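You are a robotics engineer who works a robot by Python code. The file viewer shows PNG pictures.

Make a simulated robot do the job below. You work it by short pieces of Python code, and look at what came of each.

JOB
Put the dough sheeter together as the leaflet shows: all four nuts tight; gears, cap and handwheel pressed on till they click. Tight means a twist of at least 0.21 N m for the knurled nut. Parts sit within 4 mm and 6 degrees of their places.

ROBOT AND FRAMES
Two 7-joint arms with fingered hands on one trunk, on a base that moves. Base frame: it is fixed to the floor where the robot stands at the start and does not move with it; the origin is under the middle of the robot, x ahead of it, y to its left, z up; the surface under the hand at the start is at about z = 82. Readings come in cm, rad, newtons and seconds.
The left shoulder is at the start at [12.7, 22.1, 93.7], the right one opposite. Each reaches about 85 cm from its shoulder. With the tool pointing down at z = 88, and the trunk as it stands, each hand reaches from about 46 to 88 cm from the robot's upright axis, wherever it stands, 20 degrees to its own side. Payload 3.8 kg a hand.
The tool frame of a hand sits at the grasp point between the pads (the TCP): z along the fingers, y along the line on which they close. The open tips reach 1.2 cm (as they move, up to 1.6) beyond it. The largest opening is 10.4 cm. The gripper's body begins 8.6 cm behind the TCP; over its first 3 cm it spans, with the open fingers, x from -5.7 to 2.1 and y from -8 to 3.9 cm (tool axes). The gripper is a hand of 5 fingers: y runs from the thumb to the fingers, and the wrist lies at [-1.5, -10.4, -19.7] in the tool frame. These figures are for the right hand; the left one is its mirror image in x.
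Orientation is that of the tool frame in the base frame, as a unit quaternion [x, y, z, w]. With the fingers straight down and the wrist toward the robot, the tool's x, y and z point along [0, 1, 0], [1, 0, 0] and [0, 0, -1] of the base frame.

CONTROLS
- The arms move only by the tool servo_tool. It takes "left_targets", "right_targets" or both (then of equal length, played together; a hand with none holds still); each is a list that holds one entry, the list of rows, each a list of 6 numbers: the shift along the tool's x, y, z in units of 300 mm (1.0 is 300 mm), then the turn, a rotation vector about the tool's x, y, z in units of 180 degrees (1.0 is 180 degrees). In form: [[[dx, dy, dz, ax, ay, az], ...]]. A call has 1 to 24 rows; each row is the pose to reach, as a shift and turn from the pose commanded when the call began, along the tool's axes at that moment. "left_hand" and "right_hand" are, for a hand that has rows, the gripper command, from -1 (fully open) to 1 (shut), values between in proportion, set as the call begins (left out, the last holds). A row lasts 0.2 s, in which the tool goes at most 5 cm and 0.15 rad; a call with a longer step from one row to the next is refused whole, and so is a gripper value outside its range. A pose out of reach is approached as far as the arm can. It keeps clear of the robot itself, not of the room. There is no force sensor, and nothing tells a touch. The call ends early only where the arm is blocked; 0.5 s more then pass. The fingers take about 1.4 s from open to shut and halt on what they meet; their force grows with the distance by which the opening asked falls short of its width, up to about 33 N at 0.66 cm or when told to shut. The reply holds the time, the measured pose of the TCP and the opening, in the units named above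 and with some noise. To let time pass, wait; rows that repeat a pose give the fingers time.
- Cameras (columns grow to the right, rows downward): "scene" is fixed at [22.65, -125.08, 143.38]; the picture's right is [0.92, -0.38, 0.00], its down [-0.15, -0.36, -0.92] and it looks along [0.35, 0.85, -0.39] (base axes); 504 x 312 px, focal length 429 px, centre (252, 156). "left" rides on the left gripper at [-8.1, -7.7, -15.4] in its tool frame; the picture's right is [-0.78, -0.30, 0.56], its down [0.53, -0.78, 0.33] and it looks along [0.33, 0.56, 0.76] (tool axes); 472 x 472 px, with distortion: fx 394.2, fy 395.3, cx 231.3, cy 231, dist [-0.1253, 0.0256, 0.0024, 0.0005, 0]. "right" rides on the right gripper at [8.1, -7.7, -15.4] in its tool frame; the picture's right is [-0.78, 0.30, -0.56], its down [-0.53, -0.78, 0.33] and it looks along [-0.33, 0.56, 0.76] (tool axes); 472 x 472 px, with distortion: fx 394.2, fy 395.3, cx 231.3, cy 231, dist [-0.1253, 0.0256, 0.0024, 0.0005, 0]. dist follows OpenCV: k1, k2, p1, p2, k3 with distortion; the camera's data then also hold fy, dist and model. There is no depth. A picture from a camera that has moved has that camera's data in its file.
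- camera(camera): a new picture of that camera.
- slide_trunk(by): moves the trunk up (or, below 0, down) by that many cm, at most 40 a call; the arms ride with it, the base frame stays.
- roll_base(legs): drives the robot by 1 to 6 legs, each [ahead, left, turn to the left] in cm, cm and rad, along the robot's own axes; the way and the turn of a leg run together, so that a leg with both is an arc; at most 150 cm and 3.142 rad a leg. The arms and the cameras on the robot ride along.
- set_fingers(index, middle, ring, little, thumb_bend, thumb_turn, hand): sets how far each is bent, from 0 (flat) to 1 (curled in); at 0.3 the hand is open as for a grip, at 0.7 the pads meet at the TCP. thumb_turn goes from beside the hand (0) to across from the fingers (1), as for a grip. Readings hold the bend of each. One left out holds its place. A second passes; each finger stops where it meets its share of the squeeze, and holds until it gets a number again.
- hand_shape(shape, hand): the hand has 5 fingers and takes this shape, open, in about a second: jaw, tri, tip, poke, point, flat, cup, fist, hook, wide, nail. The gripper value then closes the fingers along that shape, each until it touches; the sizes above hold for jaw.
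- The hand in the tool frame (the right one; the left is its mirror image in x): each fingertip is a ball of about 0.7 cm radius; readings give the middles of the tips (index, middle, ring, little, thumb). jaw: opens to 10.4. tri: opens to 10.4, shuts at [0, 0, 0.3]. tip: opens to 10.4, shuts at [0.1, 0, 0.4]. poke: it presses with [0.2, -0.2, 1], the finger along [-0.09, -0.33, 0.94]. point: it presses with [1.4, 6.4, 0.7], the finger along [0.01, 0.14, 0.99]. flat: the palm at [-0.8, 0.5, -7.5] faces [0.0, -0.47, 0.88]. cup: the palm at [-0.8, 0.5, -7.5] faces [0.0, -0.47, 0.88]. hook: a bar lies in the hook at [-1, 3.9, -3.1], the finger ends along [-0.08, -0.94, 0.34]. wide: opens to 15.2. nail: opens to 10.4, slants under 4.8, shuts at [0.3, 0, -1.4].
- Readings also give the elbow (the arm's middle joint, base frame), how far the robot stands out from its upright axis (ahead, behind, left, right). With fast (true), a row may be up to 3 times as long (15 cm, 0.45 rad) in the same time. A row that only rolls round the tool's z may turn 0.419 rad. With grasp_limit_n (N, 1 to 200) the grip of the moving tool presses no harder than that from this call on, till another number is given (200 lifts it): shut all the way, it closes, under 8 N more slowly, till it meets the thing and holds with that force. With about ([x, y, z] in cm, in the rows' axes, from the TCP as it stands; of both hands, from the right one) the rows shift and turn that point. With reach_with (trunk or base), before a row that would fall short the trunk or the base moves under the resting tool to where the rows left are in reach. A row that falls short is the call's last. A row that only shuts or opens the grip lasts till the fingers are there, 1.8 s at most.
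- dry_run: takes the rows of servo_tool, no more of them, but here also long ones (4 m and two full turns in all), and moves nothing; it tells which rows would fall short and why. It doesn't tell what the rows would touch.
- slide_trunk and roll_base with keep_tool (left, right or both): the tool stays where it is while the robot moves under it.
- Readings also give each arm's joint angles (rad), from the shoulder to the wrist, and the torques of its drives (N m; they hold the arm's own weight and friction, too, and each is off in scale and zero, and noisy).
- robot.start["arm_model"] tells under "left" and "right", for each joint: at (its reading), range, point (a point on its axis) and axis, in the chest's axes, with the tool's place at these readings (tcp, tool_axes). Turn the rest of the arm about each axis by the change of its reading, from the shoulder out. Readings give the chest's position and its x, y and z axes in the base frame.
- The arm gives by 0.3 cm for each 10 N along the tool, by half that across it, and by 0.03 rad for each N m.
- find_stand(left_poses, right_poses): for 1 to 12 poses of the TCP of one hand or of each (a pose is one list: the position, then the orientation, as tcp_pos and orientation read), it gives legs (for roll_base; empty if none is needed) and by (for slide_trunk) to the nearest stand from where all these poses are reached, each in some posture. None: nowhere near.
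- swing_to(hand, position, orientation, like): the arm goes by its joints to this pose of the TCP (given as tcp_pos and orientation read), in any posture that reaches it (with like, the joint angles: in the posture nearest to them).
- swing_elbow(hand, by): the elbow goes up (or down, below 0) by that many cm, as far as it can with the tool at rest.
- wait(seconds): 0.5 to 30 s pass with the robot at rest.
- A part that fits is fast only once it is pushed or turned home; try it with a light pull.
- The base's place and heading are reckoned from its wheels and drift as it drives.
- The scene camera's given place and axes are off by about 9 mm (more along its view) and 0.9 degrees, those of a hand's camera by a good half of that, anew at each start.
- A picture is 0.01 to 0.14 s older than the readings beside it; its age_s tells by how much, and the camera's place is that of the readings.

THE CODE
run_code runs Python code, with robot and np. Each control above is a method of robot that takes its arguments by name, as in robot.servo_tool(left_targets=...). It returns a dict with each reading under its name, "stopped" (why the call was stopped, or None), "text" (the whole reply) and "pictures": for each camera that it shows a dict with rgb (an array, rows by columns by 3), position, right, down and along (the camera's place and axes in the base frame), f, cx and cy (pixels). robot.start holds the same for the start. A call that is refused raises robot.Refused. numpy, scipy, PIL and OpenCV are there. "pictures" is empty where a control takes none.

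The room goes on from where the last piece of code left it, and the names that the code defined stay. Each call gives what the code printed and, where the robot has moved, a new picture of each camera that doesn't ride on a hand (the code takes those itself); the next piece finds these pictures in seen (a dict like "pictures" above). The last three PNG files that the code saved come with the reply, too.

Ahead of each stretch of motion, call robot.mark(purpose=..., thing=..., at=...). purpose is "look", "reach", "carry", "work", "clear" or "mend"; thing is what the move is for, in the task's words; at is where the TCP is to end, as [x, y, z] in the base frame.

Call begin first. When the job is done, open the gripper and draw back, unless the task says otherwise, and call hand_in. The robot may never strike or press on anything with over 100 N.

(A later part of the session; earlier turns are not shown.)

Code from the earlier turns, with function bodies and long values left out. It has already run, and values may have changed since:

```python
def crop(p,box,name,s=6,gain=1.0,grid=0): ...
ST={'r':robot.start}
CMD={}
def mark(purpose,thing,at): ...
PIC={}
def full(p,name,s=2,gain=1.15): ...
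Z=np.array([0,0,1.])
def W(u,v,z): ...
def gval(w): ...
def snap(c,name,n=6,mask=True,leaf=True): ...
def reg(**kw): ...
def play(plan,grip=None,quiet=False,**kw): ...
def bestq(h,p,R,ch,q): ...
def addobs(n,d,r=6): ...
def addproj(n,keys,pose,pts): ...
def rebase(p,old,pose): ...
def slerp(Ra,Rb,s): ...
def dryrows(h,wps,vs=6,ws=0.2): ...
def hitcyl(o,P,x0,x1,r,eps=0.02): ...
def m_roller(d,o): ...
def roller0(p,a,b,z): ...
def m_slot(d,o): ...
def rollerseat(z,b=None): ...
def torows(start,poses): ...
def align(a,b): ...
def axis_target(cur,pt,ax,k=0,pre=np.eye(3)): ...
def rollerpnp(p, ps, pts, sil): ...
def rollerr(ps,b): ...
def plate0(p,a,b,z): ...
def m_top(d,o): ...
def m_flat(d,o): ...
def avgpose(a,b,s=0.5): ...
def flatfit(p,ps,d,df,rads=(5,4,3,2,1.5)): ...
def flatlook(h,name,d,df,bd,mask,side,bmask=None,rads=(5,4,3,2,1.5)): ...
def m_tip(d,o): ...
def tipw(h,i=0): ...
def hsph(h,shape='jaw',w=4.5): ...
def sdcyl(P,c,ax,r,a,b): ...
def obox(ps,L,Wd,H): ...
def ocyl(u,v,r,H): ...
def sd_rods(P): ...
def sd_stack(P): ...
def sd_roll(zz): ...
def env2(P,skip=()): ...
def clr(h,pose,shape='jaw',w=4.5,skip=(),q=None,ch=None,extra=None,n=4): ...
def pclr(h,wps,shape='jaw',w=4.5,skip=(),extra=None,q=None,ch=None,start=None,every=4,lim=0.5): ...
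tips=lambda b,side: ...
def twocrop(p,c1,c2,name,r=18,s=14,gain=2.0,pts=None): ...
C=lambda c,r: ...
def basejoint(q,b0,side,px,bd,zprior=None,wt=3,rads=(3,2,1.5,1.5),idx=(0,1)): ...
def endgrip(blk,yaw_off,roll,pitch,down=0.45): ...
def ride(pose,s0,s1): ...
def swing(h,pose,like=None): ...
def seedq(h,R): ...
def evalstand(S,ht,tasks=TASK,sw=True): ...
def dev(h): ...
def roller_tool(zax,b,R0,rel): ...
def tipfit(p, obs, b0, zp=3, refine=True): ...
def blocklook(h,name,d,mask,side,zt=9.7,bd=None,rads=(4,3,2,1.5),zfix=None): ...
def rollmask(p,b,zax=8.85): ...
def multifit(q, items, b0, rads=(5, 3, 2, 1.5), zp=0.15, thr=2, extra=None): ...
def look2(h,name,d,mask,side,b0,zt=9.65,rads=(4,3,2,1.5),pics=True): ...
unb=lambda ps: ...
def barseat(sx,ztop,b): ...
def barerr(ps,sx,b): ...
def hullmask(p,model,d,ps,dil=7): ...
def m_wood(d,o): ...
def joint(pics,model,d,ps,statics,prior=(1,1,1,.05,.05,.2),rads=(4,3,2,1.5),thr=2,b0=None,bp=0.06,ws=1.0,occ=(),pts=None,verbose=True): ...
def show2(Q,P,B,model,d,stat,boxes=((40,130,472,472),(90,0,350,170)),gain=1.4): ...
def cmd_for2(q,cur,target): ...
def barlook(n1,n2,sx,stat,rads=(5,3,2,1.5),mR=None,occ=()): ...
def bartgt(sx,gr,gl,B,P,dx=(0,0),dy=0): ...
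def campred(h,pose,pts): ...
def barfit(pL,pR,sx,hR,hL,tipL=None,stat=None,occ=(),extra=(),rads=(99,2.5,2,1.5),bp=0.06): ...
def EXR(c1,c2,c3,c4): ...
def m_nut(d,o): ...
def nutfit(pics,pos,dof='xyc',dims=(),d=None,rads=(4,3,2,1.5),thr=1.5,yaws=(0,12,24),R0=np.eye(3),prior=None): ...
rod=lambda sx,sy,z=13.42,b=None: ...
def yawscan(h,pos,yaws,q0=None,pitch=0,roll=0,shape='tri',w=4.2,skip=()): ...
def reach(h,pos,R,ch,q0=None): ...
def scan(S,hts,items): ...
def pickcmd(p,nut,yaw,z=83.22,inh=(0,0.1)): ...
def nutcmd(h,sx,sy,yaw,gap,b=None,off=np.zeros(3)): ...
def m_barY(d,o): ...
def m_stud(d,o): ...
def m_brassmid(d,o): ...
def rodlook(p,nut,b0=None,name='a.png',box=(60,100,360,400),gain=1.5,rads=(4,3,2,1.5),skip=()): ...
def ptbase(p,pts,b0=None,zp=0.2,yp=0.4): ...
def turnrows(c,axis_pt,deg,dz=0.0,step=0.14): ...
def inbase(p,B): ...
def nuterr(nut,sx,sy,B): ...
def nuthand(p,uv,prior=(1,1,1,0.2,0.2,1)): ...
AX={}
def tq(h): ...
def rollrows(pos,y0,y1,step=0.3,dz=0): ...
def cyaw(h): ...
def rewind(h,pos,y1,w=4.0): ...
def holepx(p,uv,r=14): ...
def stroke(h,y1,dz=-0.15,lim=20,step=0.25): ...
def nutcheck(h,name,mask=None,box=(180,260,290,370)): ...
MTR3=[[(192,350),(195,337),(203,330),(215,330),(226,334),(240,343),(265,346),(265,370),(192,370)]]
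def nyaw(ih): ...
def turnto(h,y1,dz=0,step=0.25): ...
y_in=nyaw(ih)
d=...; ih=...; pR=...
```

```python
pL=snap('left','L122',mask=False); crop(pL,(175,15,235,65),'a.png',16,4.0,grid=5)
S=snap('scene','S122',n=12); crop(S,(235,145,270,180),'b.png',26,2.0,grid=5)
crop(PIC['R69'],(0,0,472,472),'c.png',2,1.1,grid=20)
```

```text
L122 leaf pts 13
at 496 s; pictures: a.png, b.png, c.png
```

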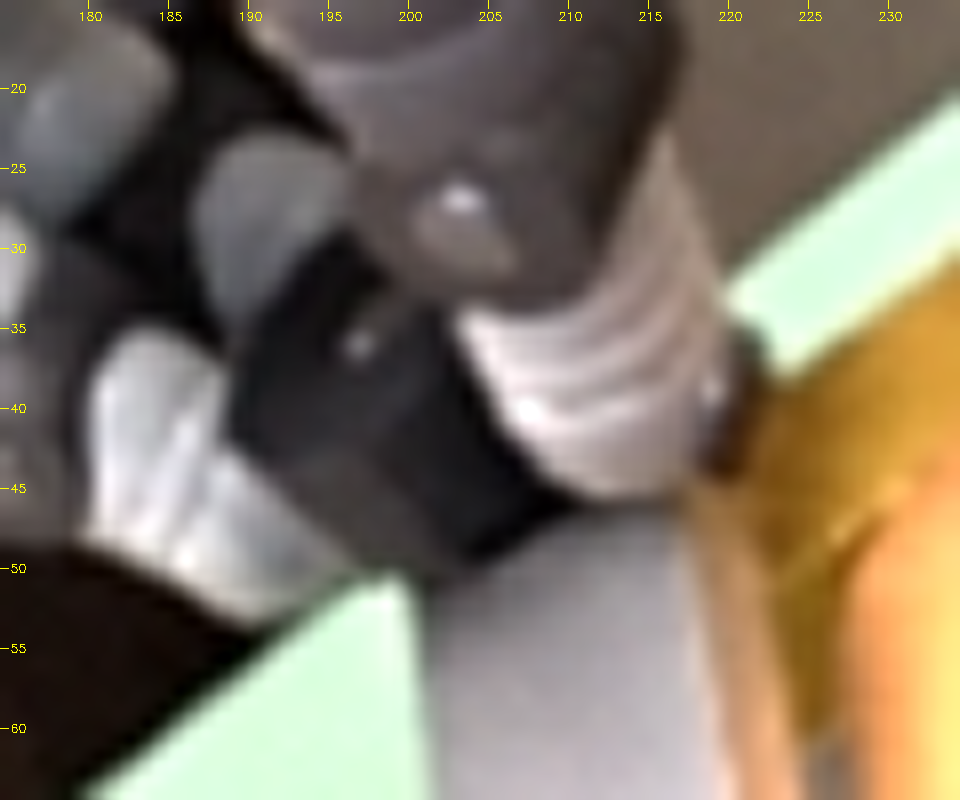

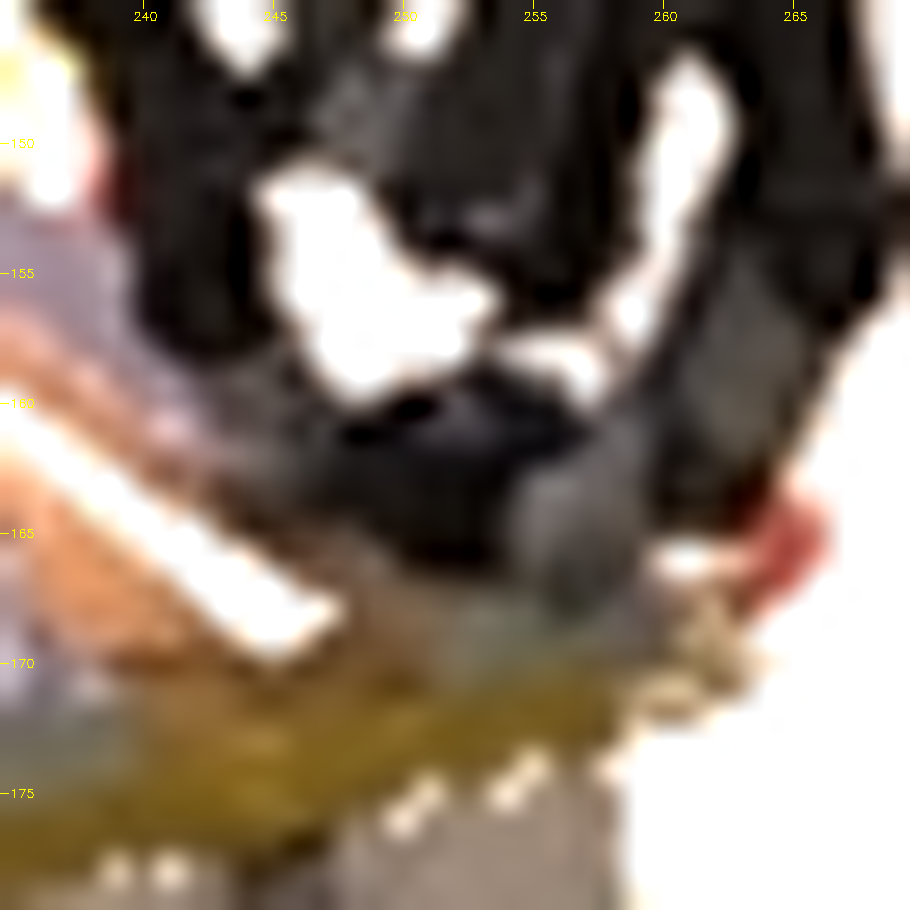

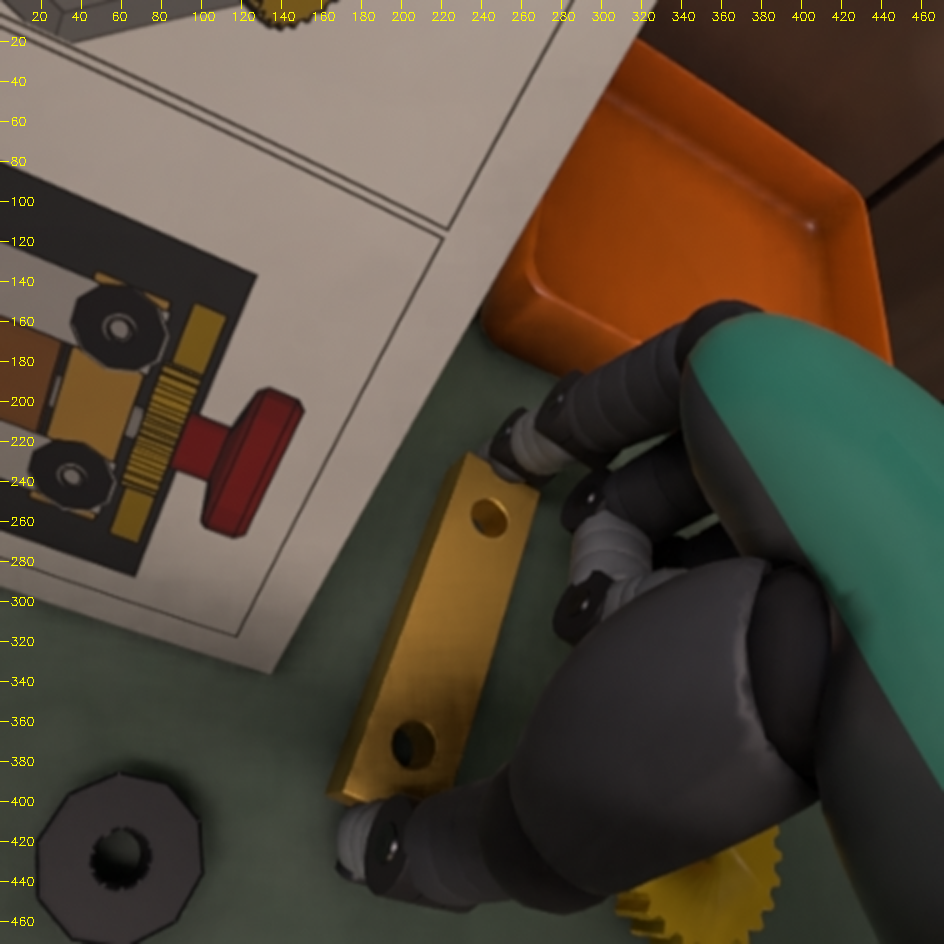

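```python
AX[(1,-1)]=W(57.70,-40.01,96.6)
def cycle(h,ax,y0,ys,tag,mask,dz=-0.02,lim=20,w=4.0):
    rewind(h,ax,y0,w); p_,n_,ih=nutcheck(h,tag+'o',mask=[]); y_in=nyaw(ih)
    crop(p_,(205,280,270,345),'b.png',12,3.0,grid=5)
    for k,y in enumerate(ys):
        if k==0: stroke(h,y,dz=dz,lim=lim)
        else: turnto(h,y,dz)
        p_,n_,ih=nutcheck(h,tag+'_%d'%k,mask=mask); d=(nyaw(ih)-y_in+18)%36-18; print('LAG',round(d,1))
        if abs(d)>5.5: break
    return p_,n_,ih
pR,nA,ih=cycle('right',AX[(1,-1)],122,(40,-48),'R123',MTR3)
```

```text
right uvz [ 57.65 -40.03  96.58] d [-0.05 -0.02 -0.02] drot [ 0.2  0.2 -0. ] yaw 122.0 z [-0.  0. -1.] w 3.96 q [ 1.64  0.4  -1.36  1.1   2.07 -1.82 -1.68] elb [ 33. -56. 113.] t 500.2
R123o leaf pts 0
nut uvz [ 57.93 -40.04  96.76] yaw 1.53 zaxis [-0.004  0.008  1.   ] {'R': 1.4, 'H': 1.07, 'hr': 0.44} score 55.2
pos [-0.11 -0.   -0.2 ] x [-0.862 -0.507 -0.004] z [-0.001  0.01  -1.   ]
tcp [ 57.84 -40.1   96.56] nut yaw in hand -5.5
closed 1.71 [[0.97, 1.27, 0.44], [-0.98, 1.55, 0.4], [-2.54, -0.74, -6.04], [-3.61, -0.8, -6.59], [0.0, -1.99, 0.34]] [19.17 -1.27  6.78  0.69  0.73  0.13 -0.06]
right uvz [ 57.7  -39.85  96.5 ] d [-0.    0.16 -0.08] drot [ 0.1 -0.   0.1] yaw 40.1 z [ 0.  0. -1.] w 1.51 q [ 1.68  0.87 -1.45  1.84  1.63 -1.02 -0.1 ] elb [ 22. -64. 113.] t 503.4
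[[1.0, 1.26, 0.4], [-0.86, 1.55, 0.43], [-2.58, -0.47, -6.43], [-3.71, -0.57, -7.06], [0.0, -1.99, 0.34]] [15.42  0.29  8.15 -1.21 -0.54  0.79 -0.13]
R123_0 leaf pts 15
nut uvz [ 57.93 -40.07  96.85] yaw 0.29 zaxis [0.004 0.004 1.   ] {'R': 1.4, 'H': 1.07, 'hr': 0.44} score 44.0
pos [-0.18 -0.01 -0.3 ] x [-0.637  0.771  0.004] z [ 0.003  0.007 -1.   ]
tcp [ 57.82 -39.93  96.55] nut yaw in hand -14.4
LAG -8.9
at 503 s; pictures: scene, b.png, a.png
```

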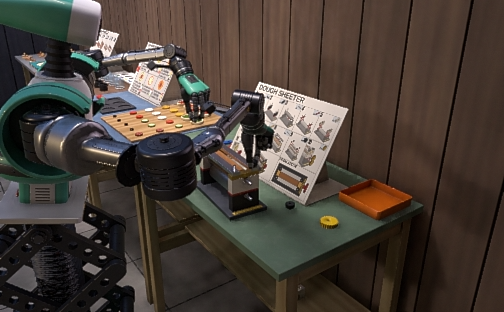

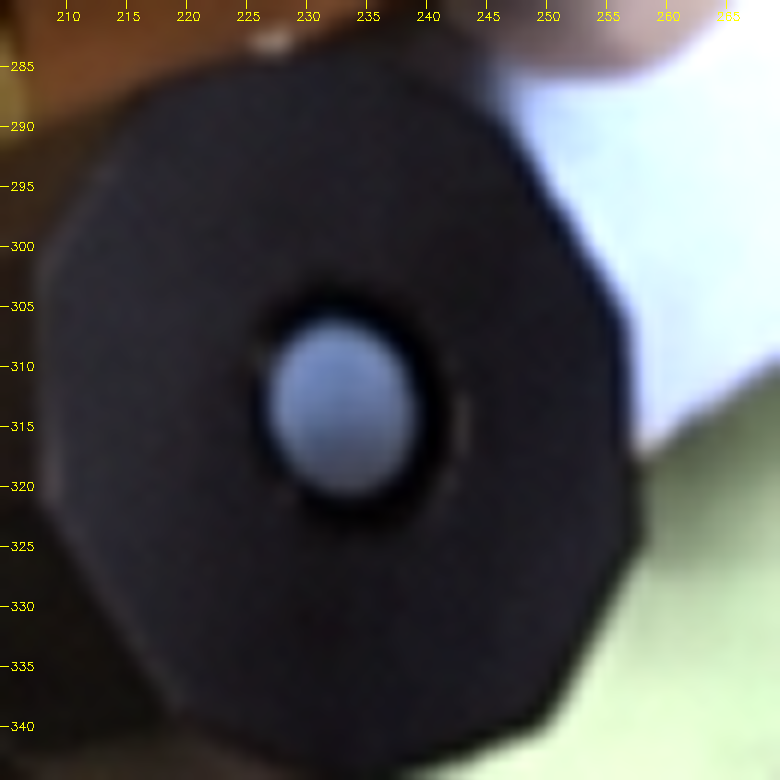

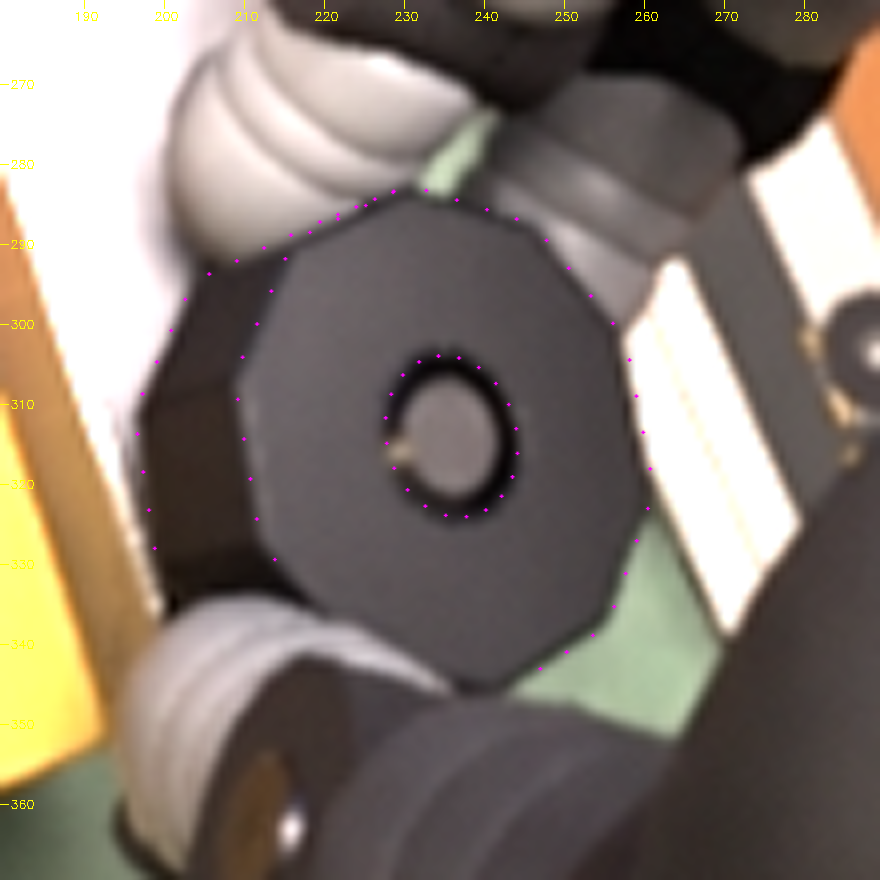

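```python
y_in=nyaw(ih)
turnto('right',22,0,step=0.16); pR,nA,ih=nutcheck('right','R124',mask=MTR3); d=(nyaw(ih)-y_in+18)%36-18; print('LAG',round(d,1))
if abs(d)<4:
    turnto('right',-32,-0.02); pR,nA,ih=nutcheck('right','R125',mask=MTR3); d=(nyaw(ih)-y_in+18)%36-18; print('LAG',round(d,1))
if abs(d)<4:
    turnto('right',-50,-0.01); pR,nA,ih=nutcheck('right','R126',mask=MTR3); d=(nyaw(ih)-y_in+18)%36-18; print('LAG',round(d,1))
```

```text
right uvz [ 57.71 -39.86  96.51] d [ 0.01  0.15 -0.07] drot [ 0.3 -0.3  0. ] yaw 22.0 z [ 0.01  0.   -1.  ] w 1.49 q [ 1.73  0.88 -1.51  1.95  1.37 -1.01  0.38] elb [ 22. -64. 114.] t 504.4
[[0.99, 1.34, 0.54], [-0.86, 1.55, 0.43]] [0.0, -1.88, 0.33] [15.21  0.08  7.47 -1.53 -0.86 -0.03 -0.17]
R124 leaf pts 19
nut uvz [ 57.74 -40.13  96.87] yaw -17.42 zaxis [0.02  0.011 1.   ] {'R': 1.4, 'H': 1.07, 'hr': 0.44} score 47.0
pos [-0.13  0.01 -0.35] x [-0.636  0.771  0.018] z [ 0.006  0.027 -1.   ]
tcp [ 57.69 -40.01  96.52] nut yaw in hand -14.5
LAG -0.1
right uvz [ 58.   -39.89  96.39] d [ 0.3   0.12 -0.17] drot [ 0.1 -0.7  0.1] yaw -31.9 z [ 0.01 -0.   -1.  ] w 1.49 q [ 1.78  0.67 -1.57  2.01  0.97 -1.55  1.53] elb [ 27. -61. 116.] t 505.6
[[0.99, 1.34, 0.54], [-0.86, 1.55, 0.43]] [0.1, -1.79, 0.32] [15.28 -0.71  6.72 -1.08 -0.4  -0.87 -0.15]
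R125 leaf pts 7
nut uvz [ 57.83 -40.16  96.71] yaw -0.10 zaxis [ 0.014 -0.013  1.   ] {'R': 1.4, 'H': 1.07, 'hr': 0.44} score 43.0
pos [-0.16  0.08 -0.23] x [0.528 0.849 0.028] z [ 0.002  0.031 -1.   ]
tcp [ 57.85 -39.98  96.49] nut yaw in hand -13.9
LAG 0.6
right uvz [ 57.95 -40.04  96.52] d [ 0.25 -0.03 -0.03] drot [-0.1 -0.4  0.2] yaw -49.8 z [ 0.01 -0.   -1.  ] w 1.58 q [ 1.77  0.56 -1.56  1.92  0.99 -1.76  1.8 ] elb [ 29. -59. 116.] t 506.4
[[0.92, 1.28, 0.46], [-0.86, 1.55, 0.43]] [0.21, -1.81, 0.3] [15.49 -0.71  6.98 -0.25 -0.25 -1.19 -0.21]
R126 leaf pts 4
nut uvz [ 57.84 -40.2   96.79] yaw -20.49 zaxis [ 0.003 -0.013  1.   ] {'R': 1.4, 'H': 1.07, 'hr': 0.44} score 41.1
pos [-0.13  0.06 -0.19] x [0.49  0.872 0.015] z [-0.003  0.019 -1.   ]
tcp [ 57.9  -40.07  96.6 ] nut yaw in hand -11.3
LAG 3.1
at 506 s; pictures: scene, a.png
```

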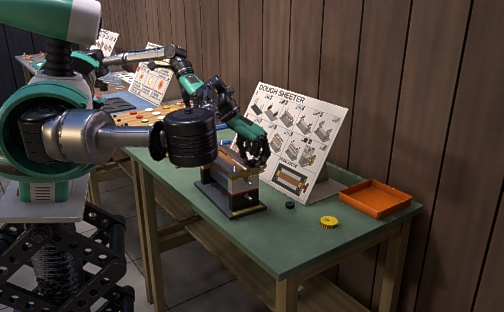

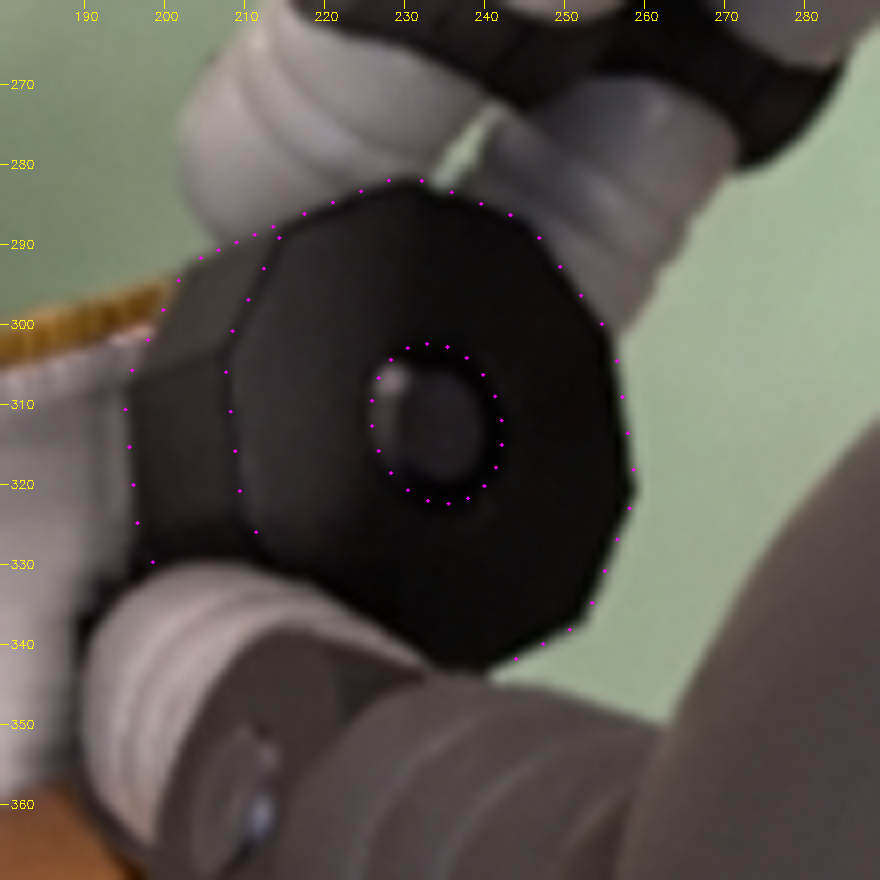

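```python
AX[(1,-1)]=W(57.68,-40.04,96.62)
pR,nA,ih=cycle('right',AX[(1,-1)],122,(68,14,-40),'R127',MTR3,dz=-0.01)
```

```text
right uvz [ 57.56 -40.13  96.55] d [-0.12 -0.09 -0.07] drot [0.2 0.2 0.1] yaw 122.1 z [-0.  0. -1.] w 4.16 q [ 1.66  0.4  -1.38  1.1   2.09 -1.81 -1.69] elb [ 33. -56. 113.] t 510.5
R127o leaf pts 0
nut uvz [ 57.84 -40.13  96.74] yaw 14.27 zaxis [-0.008  0.01   1.   ] {'R': 1.4, 'H': 1.07, 'hr': 0.44} score 54.1
pos [-0.14 -0.   -0.17] x [-0.952 -0.307 -0.004] z [-0.001  0.015 -1.   ]
tcp [ 57.73 -40.2   96.57] nut yaw in hand 17.9
closed 2.09 [[0.9, 1.36, 0.34], [-0.93, 1.57, 0.46], [-2.48, -0.72, -5.79], [-3.72, -0.8, -6.45], [0.14, -1.94, 0.21]] [18.11 -2.51  6.41  1.03  0.8   0.08 -0.07]
right uvz [ 57.53 -40.05  96.55] d [-0.15 -0.01 -0.06] drot [-0.1  0.2  0.2] yaw 68.2 z [-0. -0. -1.] w 1.71 q [ 1.62  0.76 -1.38  1.61  1.94 -1.22 -0.77] elb [ 25. -63. 112.] t 513.4
[[0.93, 1.29, 0.41], [-0.81, 1.59, 0.43], [-2.46, -0.45, -6.55], [-3.72, -0.62, -6.97], [-0.19, -1.82, 0.16]] [17.43 -0.22  8.92 -0.59  0.52  0.55 -0.02]
R127_0 leaf pts 16
nut uvz [ 57.81 -40.16  96.83] yaw 6.02 zaxis [ 0.021 -0.021  1.   ] {'R': 1.4, 'H': 1.07, 'hr': 0.44} score 39.7
pos [-0.14 -0.03 -0.31] x [-0.885  0.465  0.017] z [-0.026 -0.013 -1.   ]
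tcp [ 57.69 -40.09  96.52] nut yaw in hand 8.3
LAG -9.6
at 513 s; pictures: scene, b.png, a.png
```

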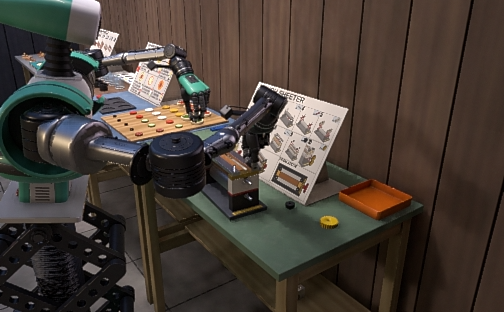

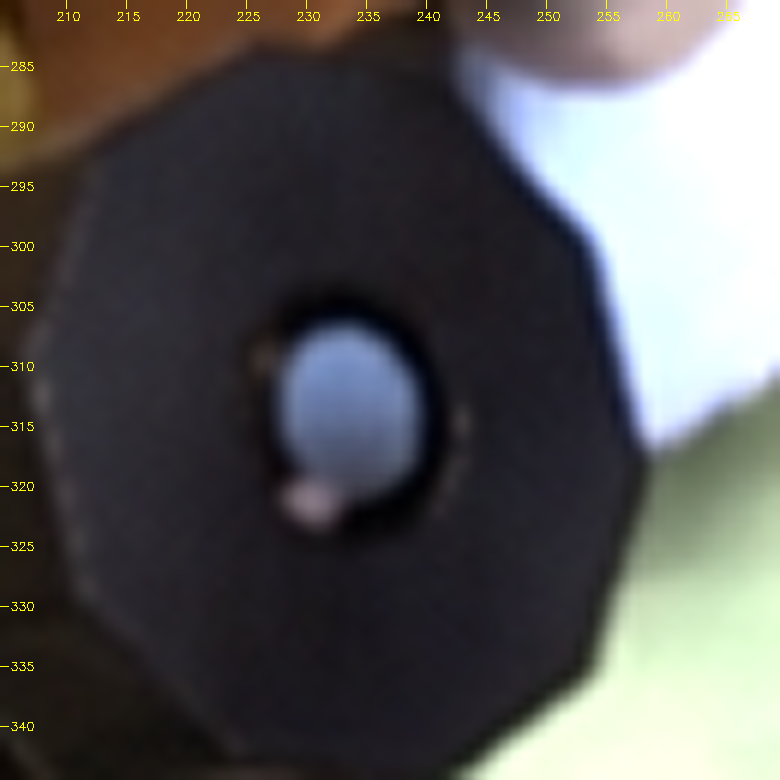

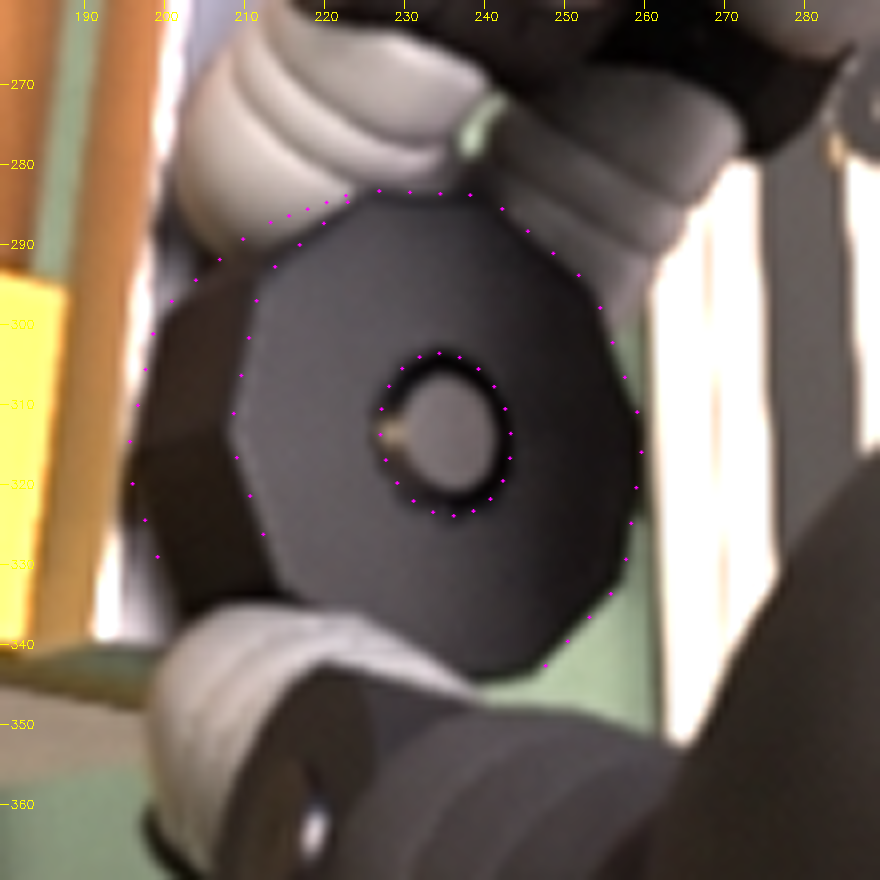

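```python
print(tq('right'))
turnto('right',50,0,step=0.11); pR,nA,ih=nutcheck('right','R128',mask=MTR3); print(ST['r']['right_gripper_width'])
pL=snap('left','L128',mask=False); crop(pL,(165,0,265,70),'c.png',10,3.0,grid=5)
```

```text
[17.43 -0.22  8.92 -0.59  0.52  0.55 -0.02]
right uvz [ 57.77 -39.96  96.59] d [ 0.09  0.08 -0.02] drot [ 0.1  0.1 -0.1] yaw 49.9 z [-0.  0. -1.] w 1.66 q [ 1.69  0.84 -1.45  1.76  1.78 -1.05 -0.36] elb [ 23. -64. 113.] t 514.5
[[1.08, 1.35, 0.42], [-0.81, 1.59, 0.43]] [-0.03, -1.83, 0.38] [ 1.708e+01 -3.000e-02  8.330e+00 -7.500e-01  1.000e-02  5.700e-01
 -1.100e-01]
R128 leaf pts 14
nut uvz [ 57.89 -40.08  96.86] yaw -14.13 zaxis [ 0.006 -0.027  1.   ] {'R': 1.4, 'H': 1.07, 'hr': 0.44} score 40.7
pos [-0.09 -0.01 -0.26] x [-0.899  0.437  0.012] z [-0.02  -0.014 -1.   ]
tcp [ 57.82 -40.01  96.6 ] nut yaw in hand 10.1
1.66
L128 leaf pts 12
at 514 s; pictures: scene, a.png, c.png
```

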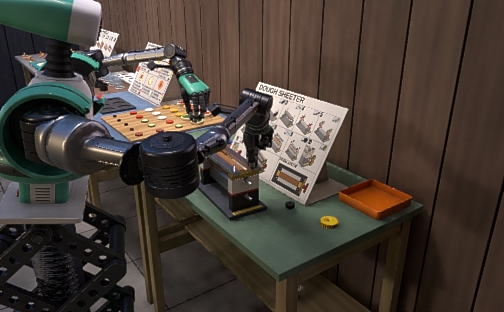

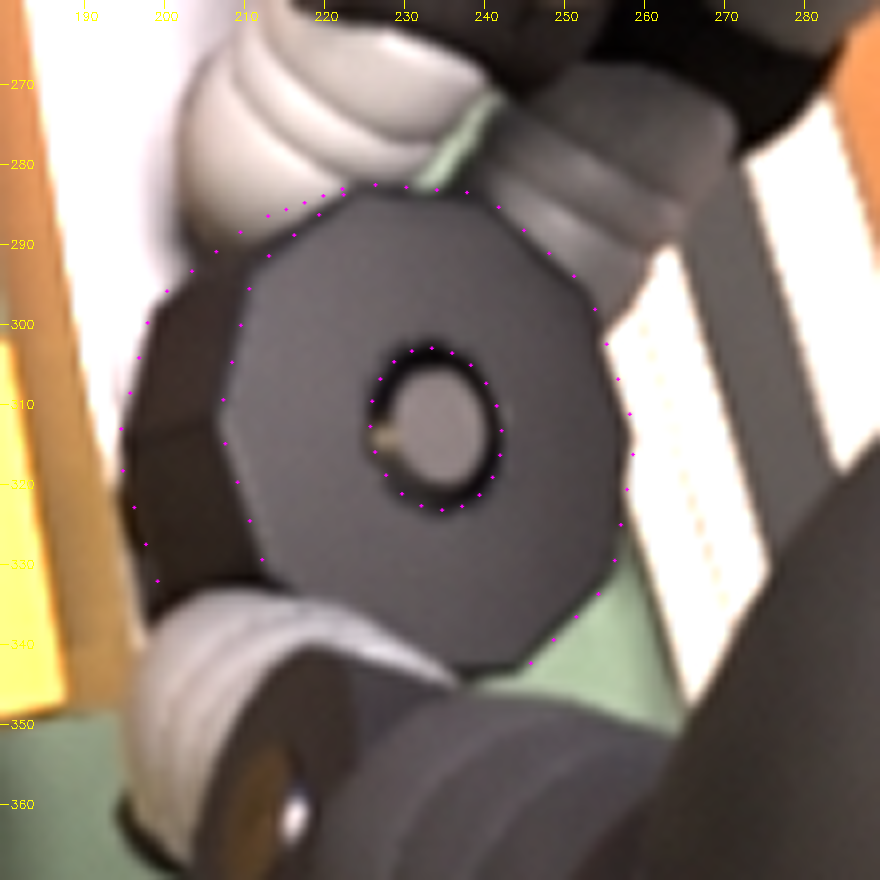

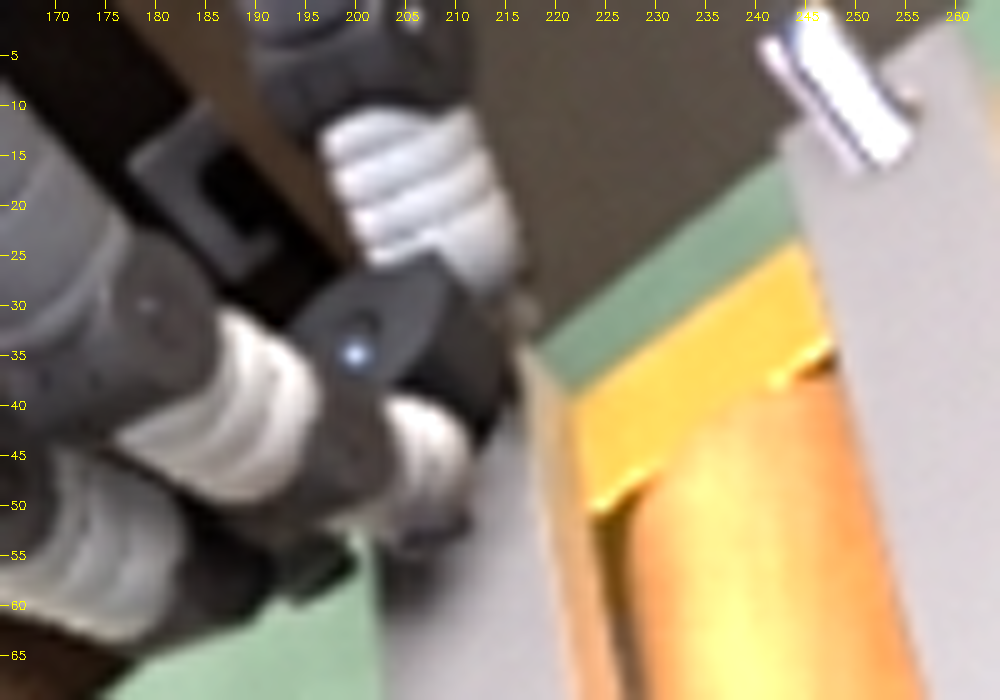

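```python
y_in=nyaw(ih)
for k,y in enumerate((-4,-49)):
    turnto('right',y,-0.01); pR,nA,ih=nutcheck('right','R129_%d'%k,mask=MTR3); d=(nyaw(ih)-y_in+18)%36-18; print('LAG',round(d,1))
    if abs(d)>5.5: break
```

```text
right uvz [ 57.78 -39.8   96.56] d [ 0.1   0.24 -0.04] drot [ 0.4 -0.2  0.4] yaw -3.6 z [ 0.01  0.01 -1.  ] w 1.7 q [ 1.8   0.83 -1.58  2.04  1.1  -1.2   1.01] elb [ 23. -63. 115.] t 515.7
[[0.95, 1.31, 0.28], [-0.85, 1.64, 0.45]] [-0.35, -1.74, 0.24] [15.62 -0.34  7.79 -2.26 -0.94 -0.42  0.02]
R129_0 leaf pts 14
nut uvz [ 57.85 -40.04  96.79] yaw -17.67 zaxis [-0.009 -0.026  1.   ] {'R': 1.4, 'H': 1.07, 'hr': 0.44} score 44.0
pos [-0.14  0.09 -0.26] x [-0.241  0.97   0.005] z [-0.023 -0.    -1.   ]
tcp [ 57.76 -39.89  96.53] nut yaw in hand -4.0
LAG -14.1
at 516 s; pictures: scene, a.png
```

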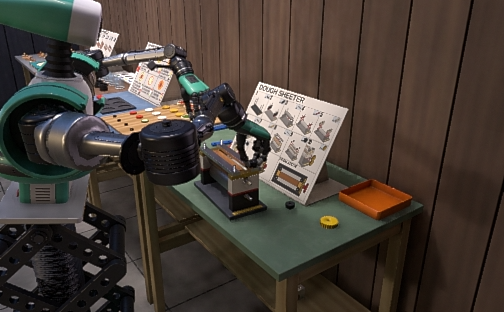

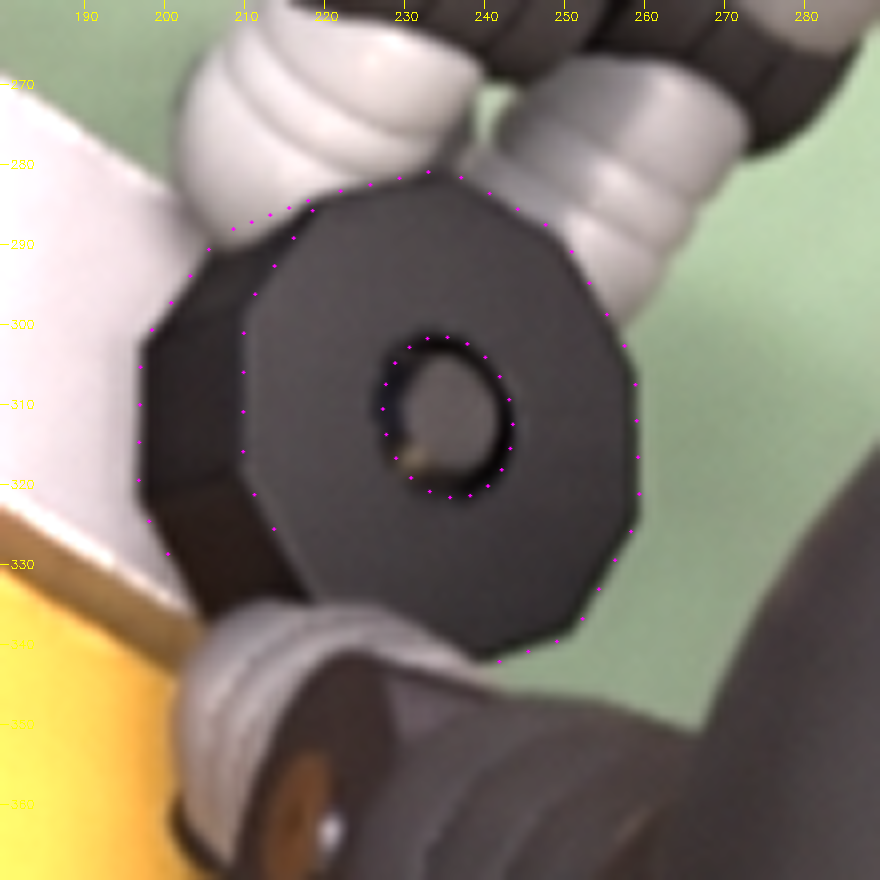

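```python
turnto('right',-22,0,step=0.11); pR,nA,ih=nutcheck('right','R130',mask=MTR3); print(ST['r']['right_gripper_width'])
pL=snap('left','L130',mask=False); full(pL,'c.png',2,1.4)
```

```text
right uvz [ 57.79 -39.79  96.56] d [ 0.11  0.25 -0.04] drot [-0.1 -0.2  0.6] yaw -21.4 z [ 0. -0. -1.] w 1.73 q [ 1.82  0.73 -1.6   2.03  1.02 -1.41  1.36] elb [ 25. -62. 116.] t 516.8
[[0.95, 1.31, 0.28], [-0.85, 1.64, 0.45]] [-0.15, -1.7, 0.22] [15.41 -0.18  7.5  -2.33 -1.12 -0.97  0.08]
R130 leaf pts 11
nut uvz [ 57.82 -40.05  96.88] yaw 4.51 zaxis [-0.018 -0.025  1.   ] {'R': 1.4, 'H': 1.07, 'hr': 0.44} score 46.4
pos [-0.17  0.16 -0.22] x [ 0.438  0.899 -0.018] z [-0.033 -0.004 -0.999]
tcp [ 57.74 -39.84  96.66] nut yaw in hand -8.0
1.73
L130 leaf pts 12
at 517 s; pictures: scene, a.png, c.png
```

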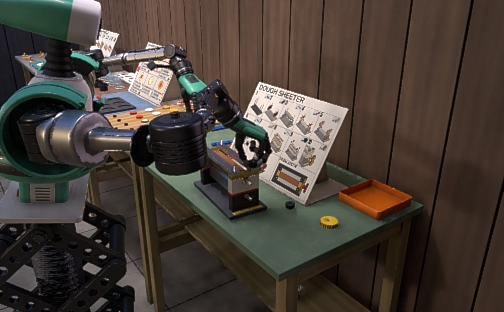

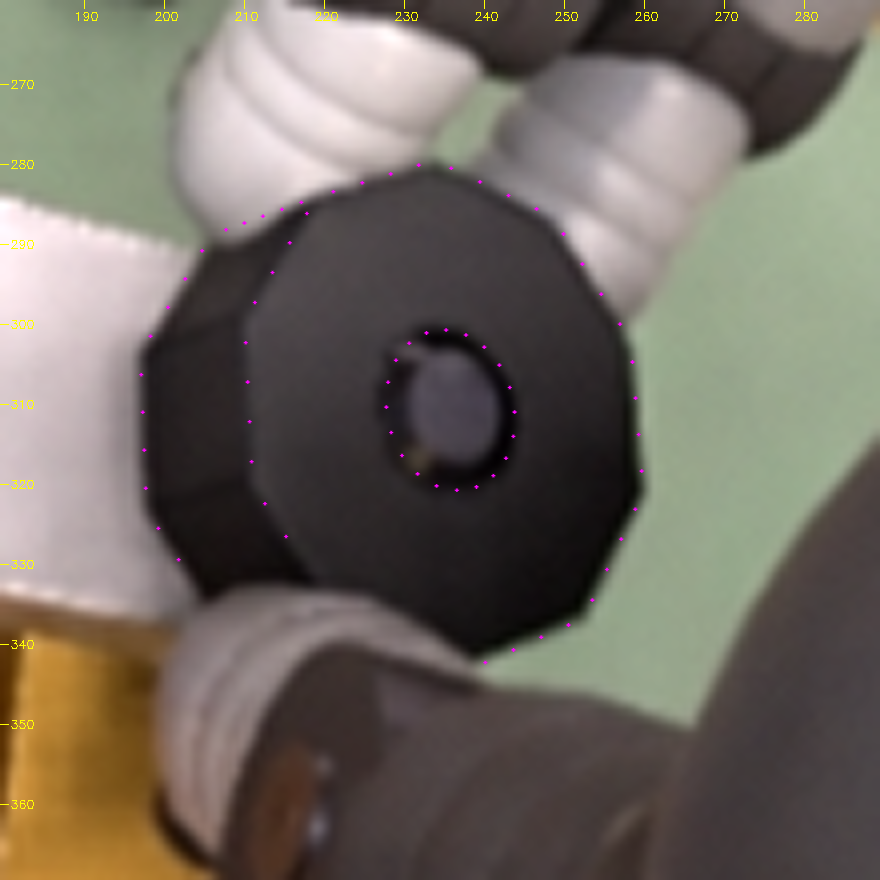

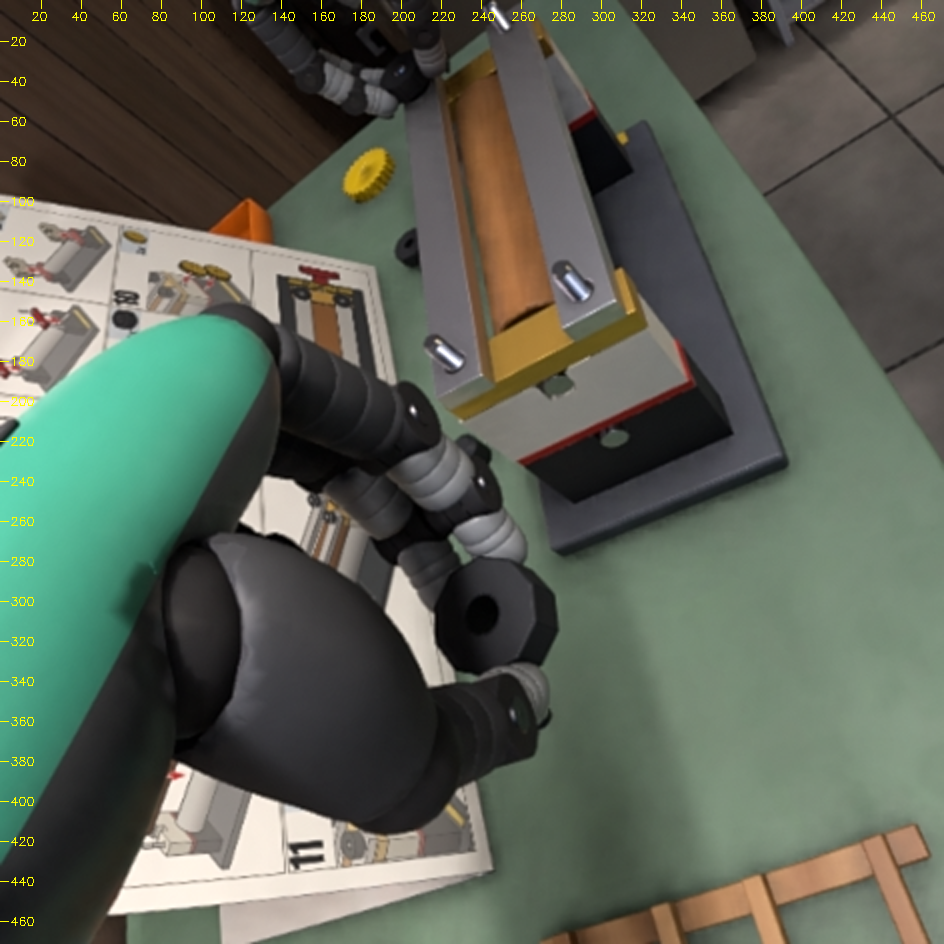

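```python
for k,y in enumerate((-37,-52)):
    turnto('right',y,0,step=0.09); pR,nA,ih=nutcheck('right','R131_%d'%k,mask=MTR3); print(ST['r']['right_gripper_width'])
```

```text
right uvz [ 57.76 -39.87  96.52] d [ 0.08  0.17 -0.08] drot [ 0.1 -0.2  0.8] yaw -36.2 z [ 0.  0. -1.] w 1.7 q [ 1.81  0.64 -1.6   1.99  1.   -1.59  1.61] elb [ 28. -61. 116.] t 517.7
[[0.95, 1.31, 0.28], [-0.85, 1.67, 0.38]] [-0.12, -1.74, 0.24] [15.84  0.54  7.15 -2.65 -0.99 -1.69  0.15]
R131_0 leaf pts 5
nut uvz [ 57.92 -40.2   96.73] yaw -7.70 zaxis [-0.029 -0.026  0.999] {'R': 1.4, 'H': 1.07, 'hr': 0.44} score 43.1
pos [-0.17  0.15 -0.2 ] x [ 0.478  0.878 -0.021] z [-0.037 -0.003 -0.999]
tcp [ 57.9  -39.98  96.52] nut yaw in hand -10.6
1.7
right uvz [ 58.43 -40.18  96.79] d [ 0.75 -0.14  0.19] drot [-0.2 -0.7 -0.1] yaw -52.1 z [ 0.01 -0.01 -1.  ] w 0.79 q [ 1.81  0.54 -1.6   1.89  1.02 -1.76  1.84] elb [ 30. -58. 116.] t 518.7
[[0.68, 0.79, 0.3], [-0.87, 1.22, 0.39]] [1.29, 0.37, -0.37] [13.39 -1.59  4.86  3.14  2.32 -2.21 -0.6 ]
R131_1 leaf pts 4
nut uvz [ 59.29 -40.33  96.62] yaw 9.52 zaxis [0.259 0.023 0.966] {'R': 1.4, 'H': 1.07, 'hr': 0.44} score 14.3
pos [0.61 0.57 0.01] x [0.849 0.456 0.267] z [ 0.222  0.151 -0.963]
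tcp [ 58.46 -40.26  96.62] nut yaw in hand -7.8
0.79
at 519 s; pictures: scene, a.png
```

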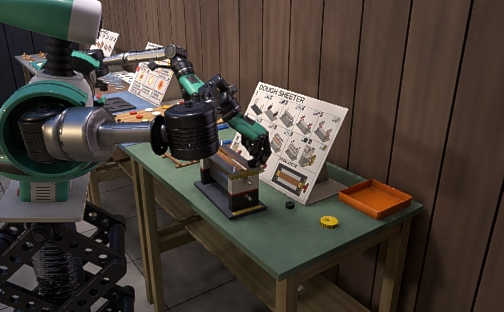

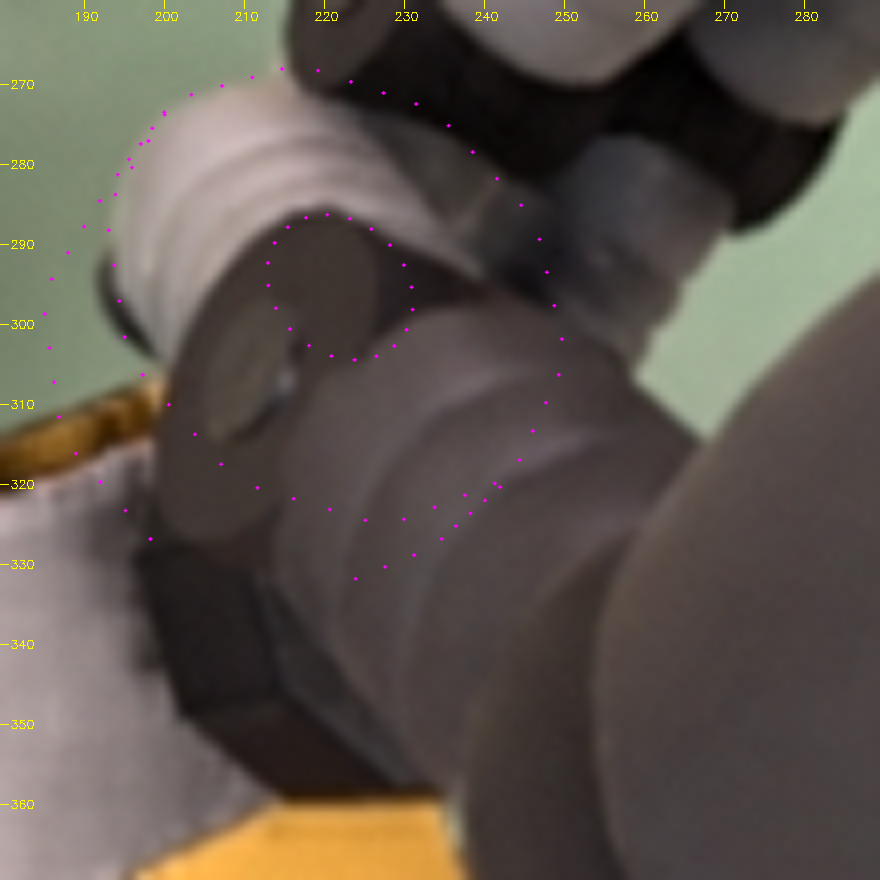

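```python
mark('clear','knurled nut',CMD['right'][0]+Z*4)
cp,cR=CMD['right']
play({'right':[(cp+Z*0.4,cR)]},{'right':gval(4.4)},grasp_limit_n=200); print(ST['r']['right_fingertips'],tq('right'))
pR=snap('right','R132',mask=False); full(pR,'a.png',2,1.6)
pL=snap('left','L132',mask=False); full(pL,'c.png',2,1.4)
```

```text
right uvz [ 57.89 -40.02  96.91] d [ 0.21  0.02 -0.09] drot [-0.1 -0.  -0.3] yaw -52.3 z [ 0. -0. -1.] w 4.48 q [ 1.81  0.54 -1.6   1.9   1.03 -1.77  1.84] elb [ 30. -58. 117.] t 520.0
[[0.78, 2.89, 0.42], [-0.92, 2.87, 0.38], [-2.56, -0.69, -5.46], [-3.72, -0.81, -6.13], [-0.09, -3.14, 0.32]] [15.09 -1.03  6.88 -0.68 -0.86  0.02 -0.05]
R132 leaf pts 4
L132 leaf pts 13
at 520 s; pictures: scene, a.png, c.png
```

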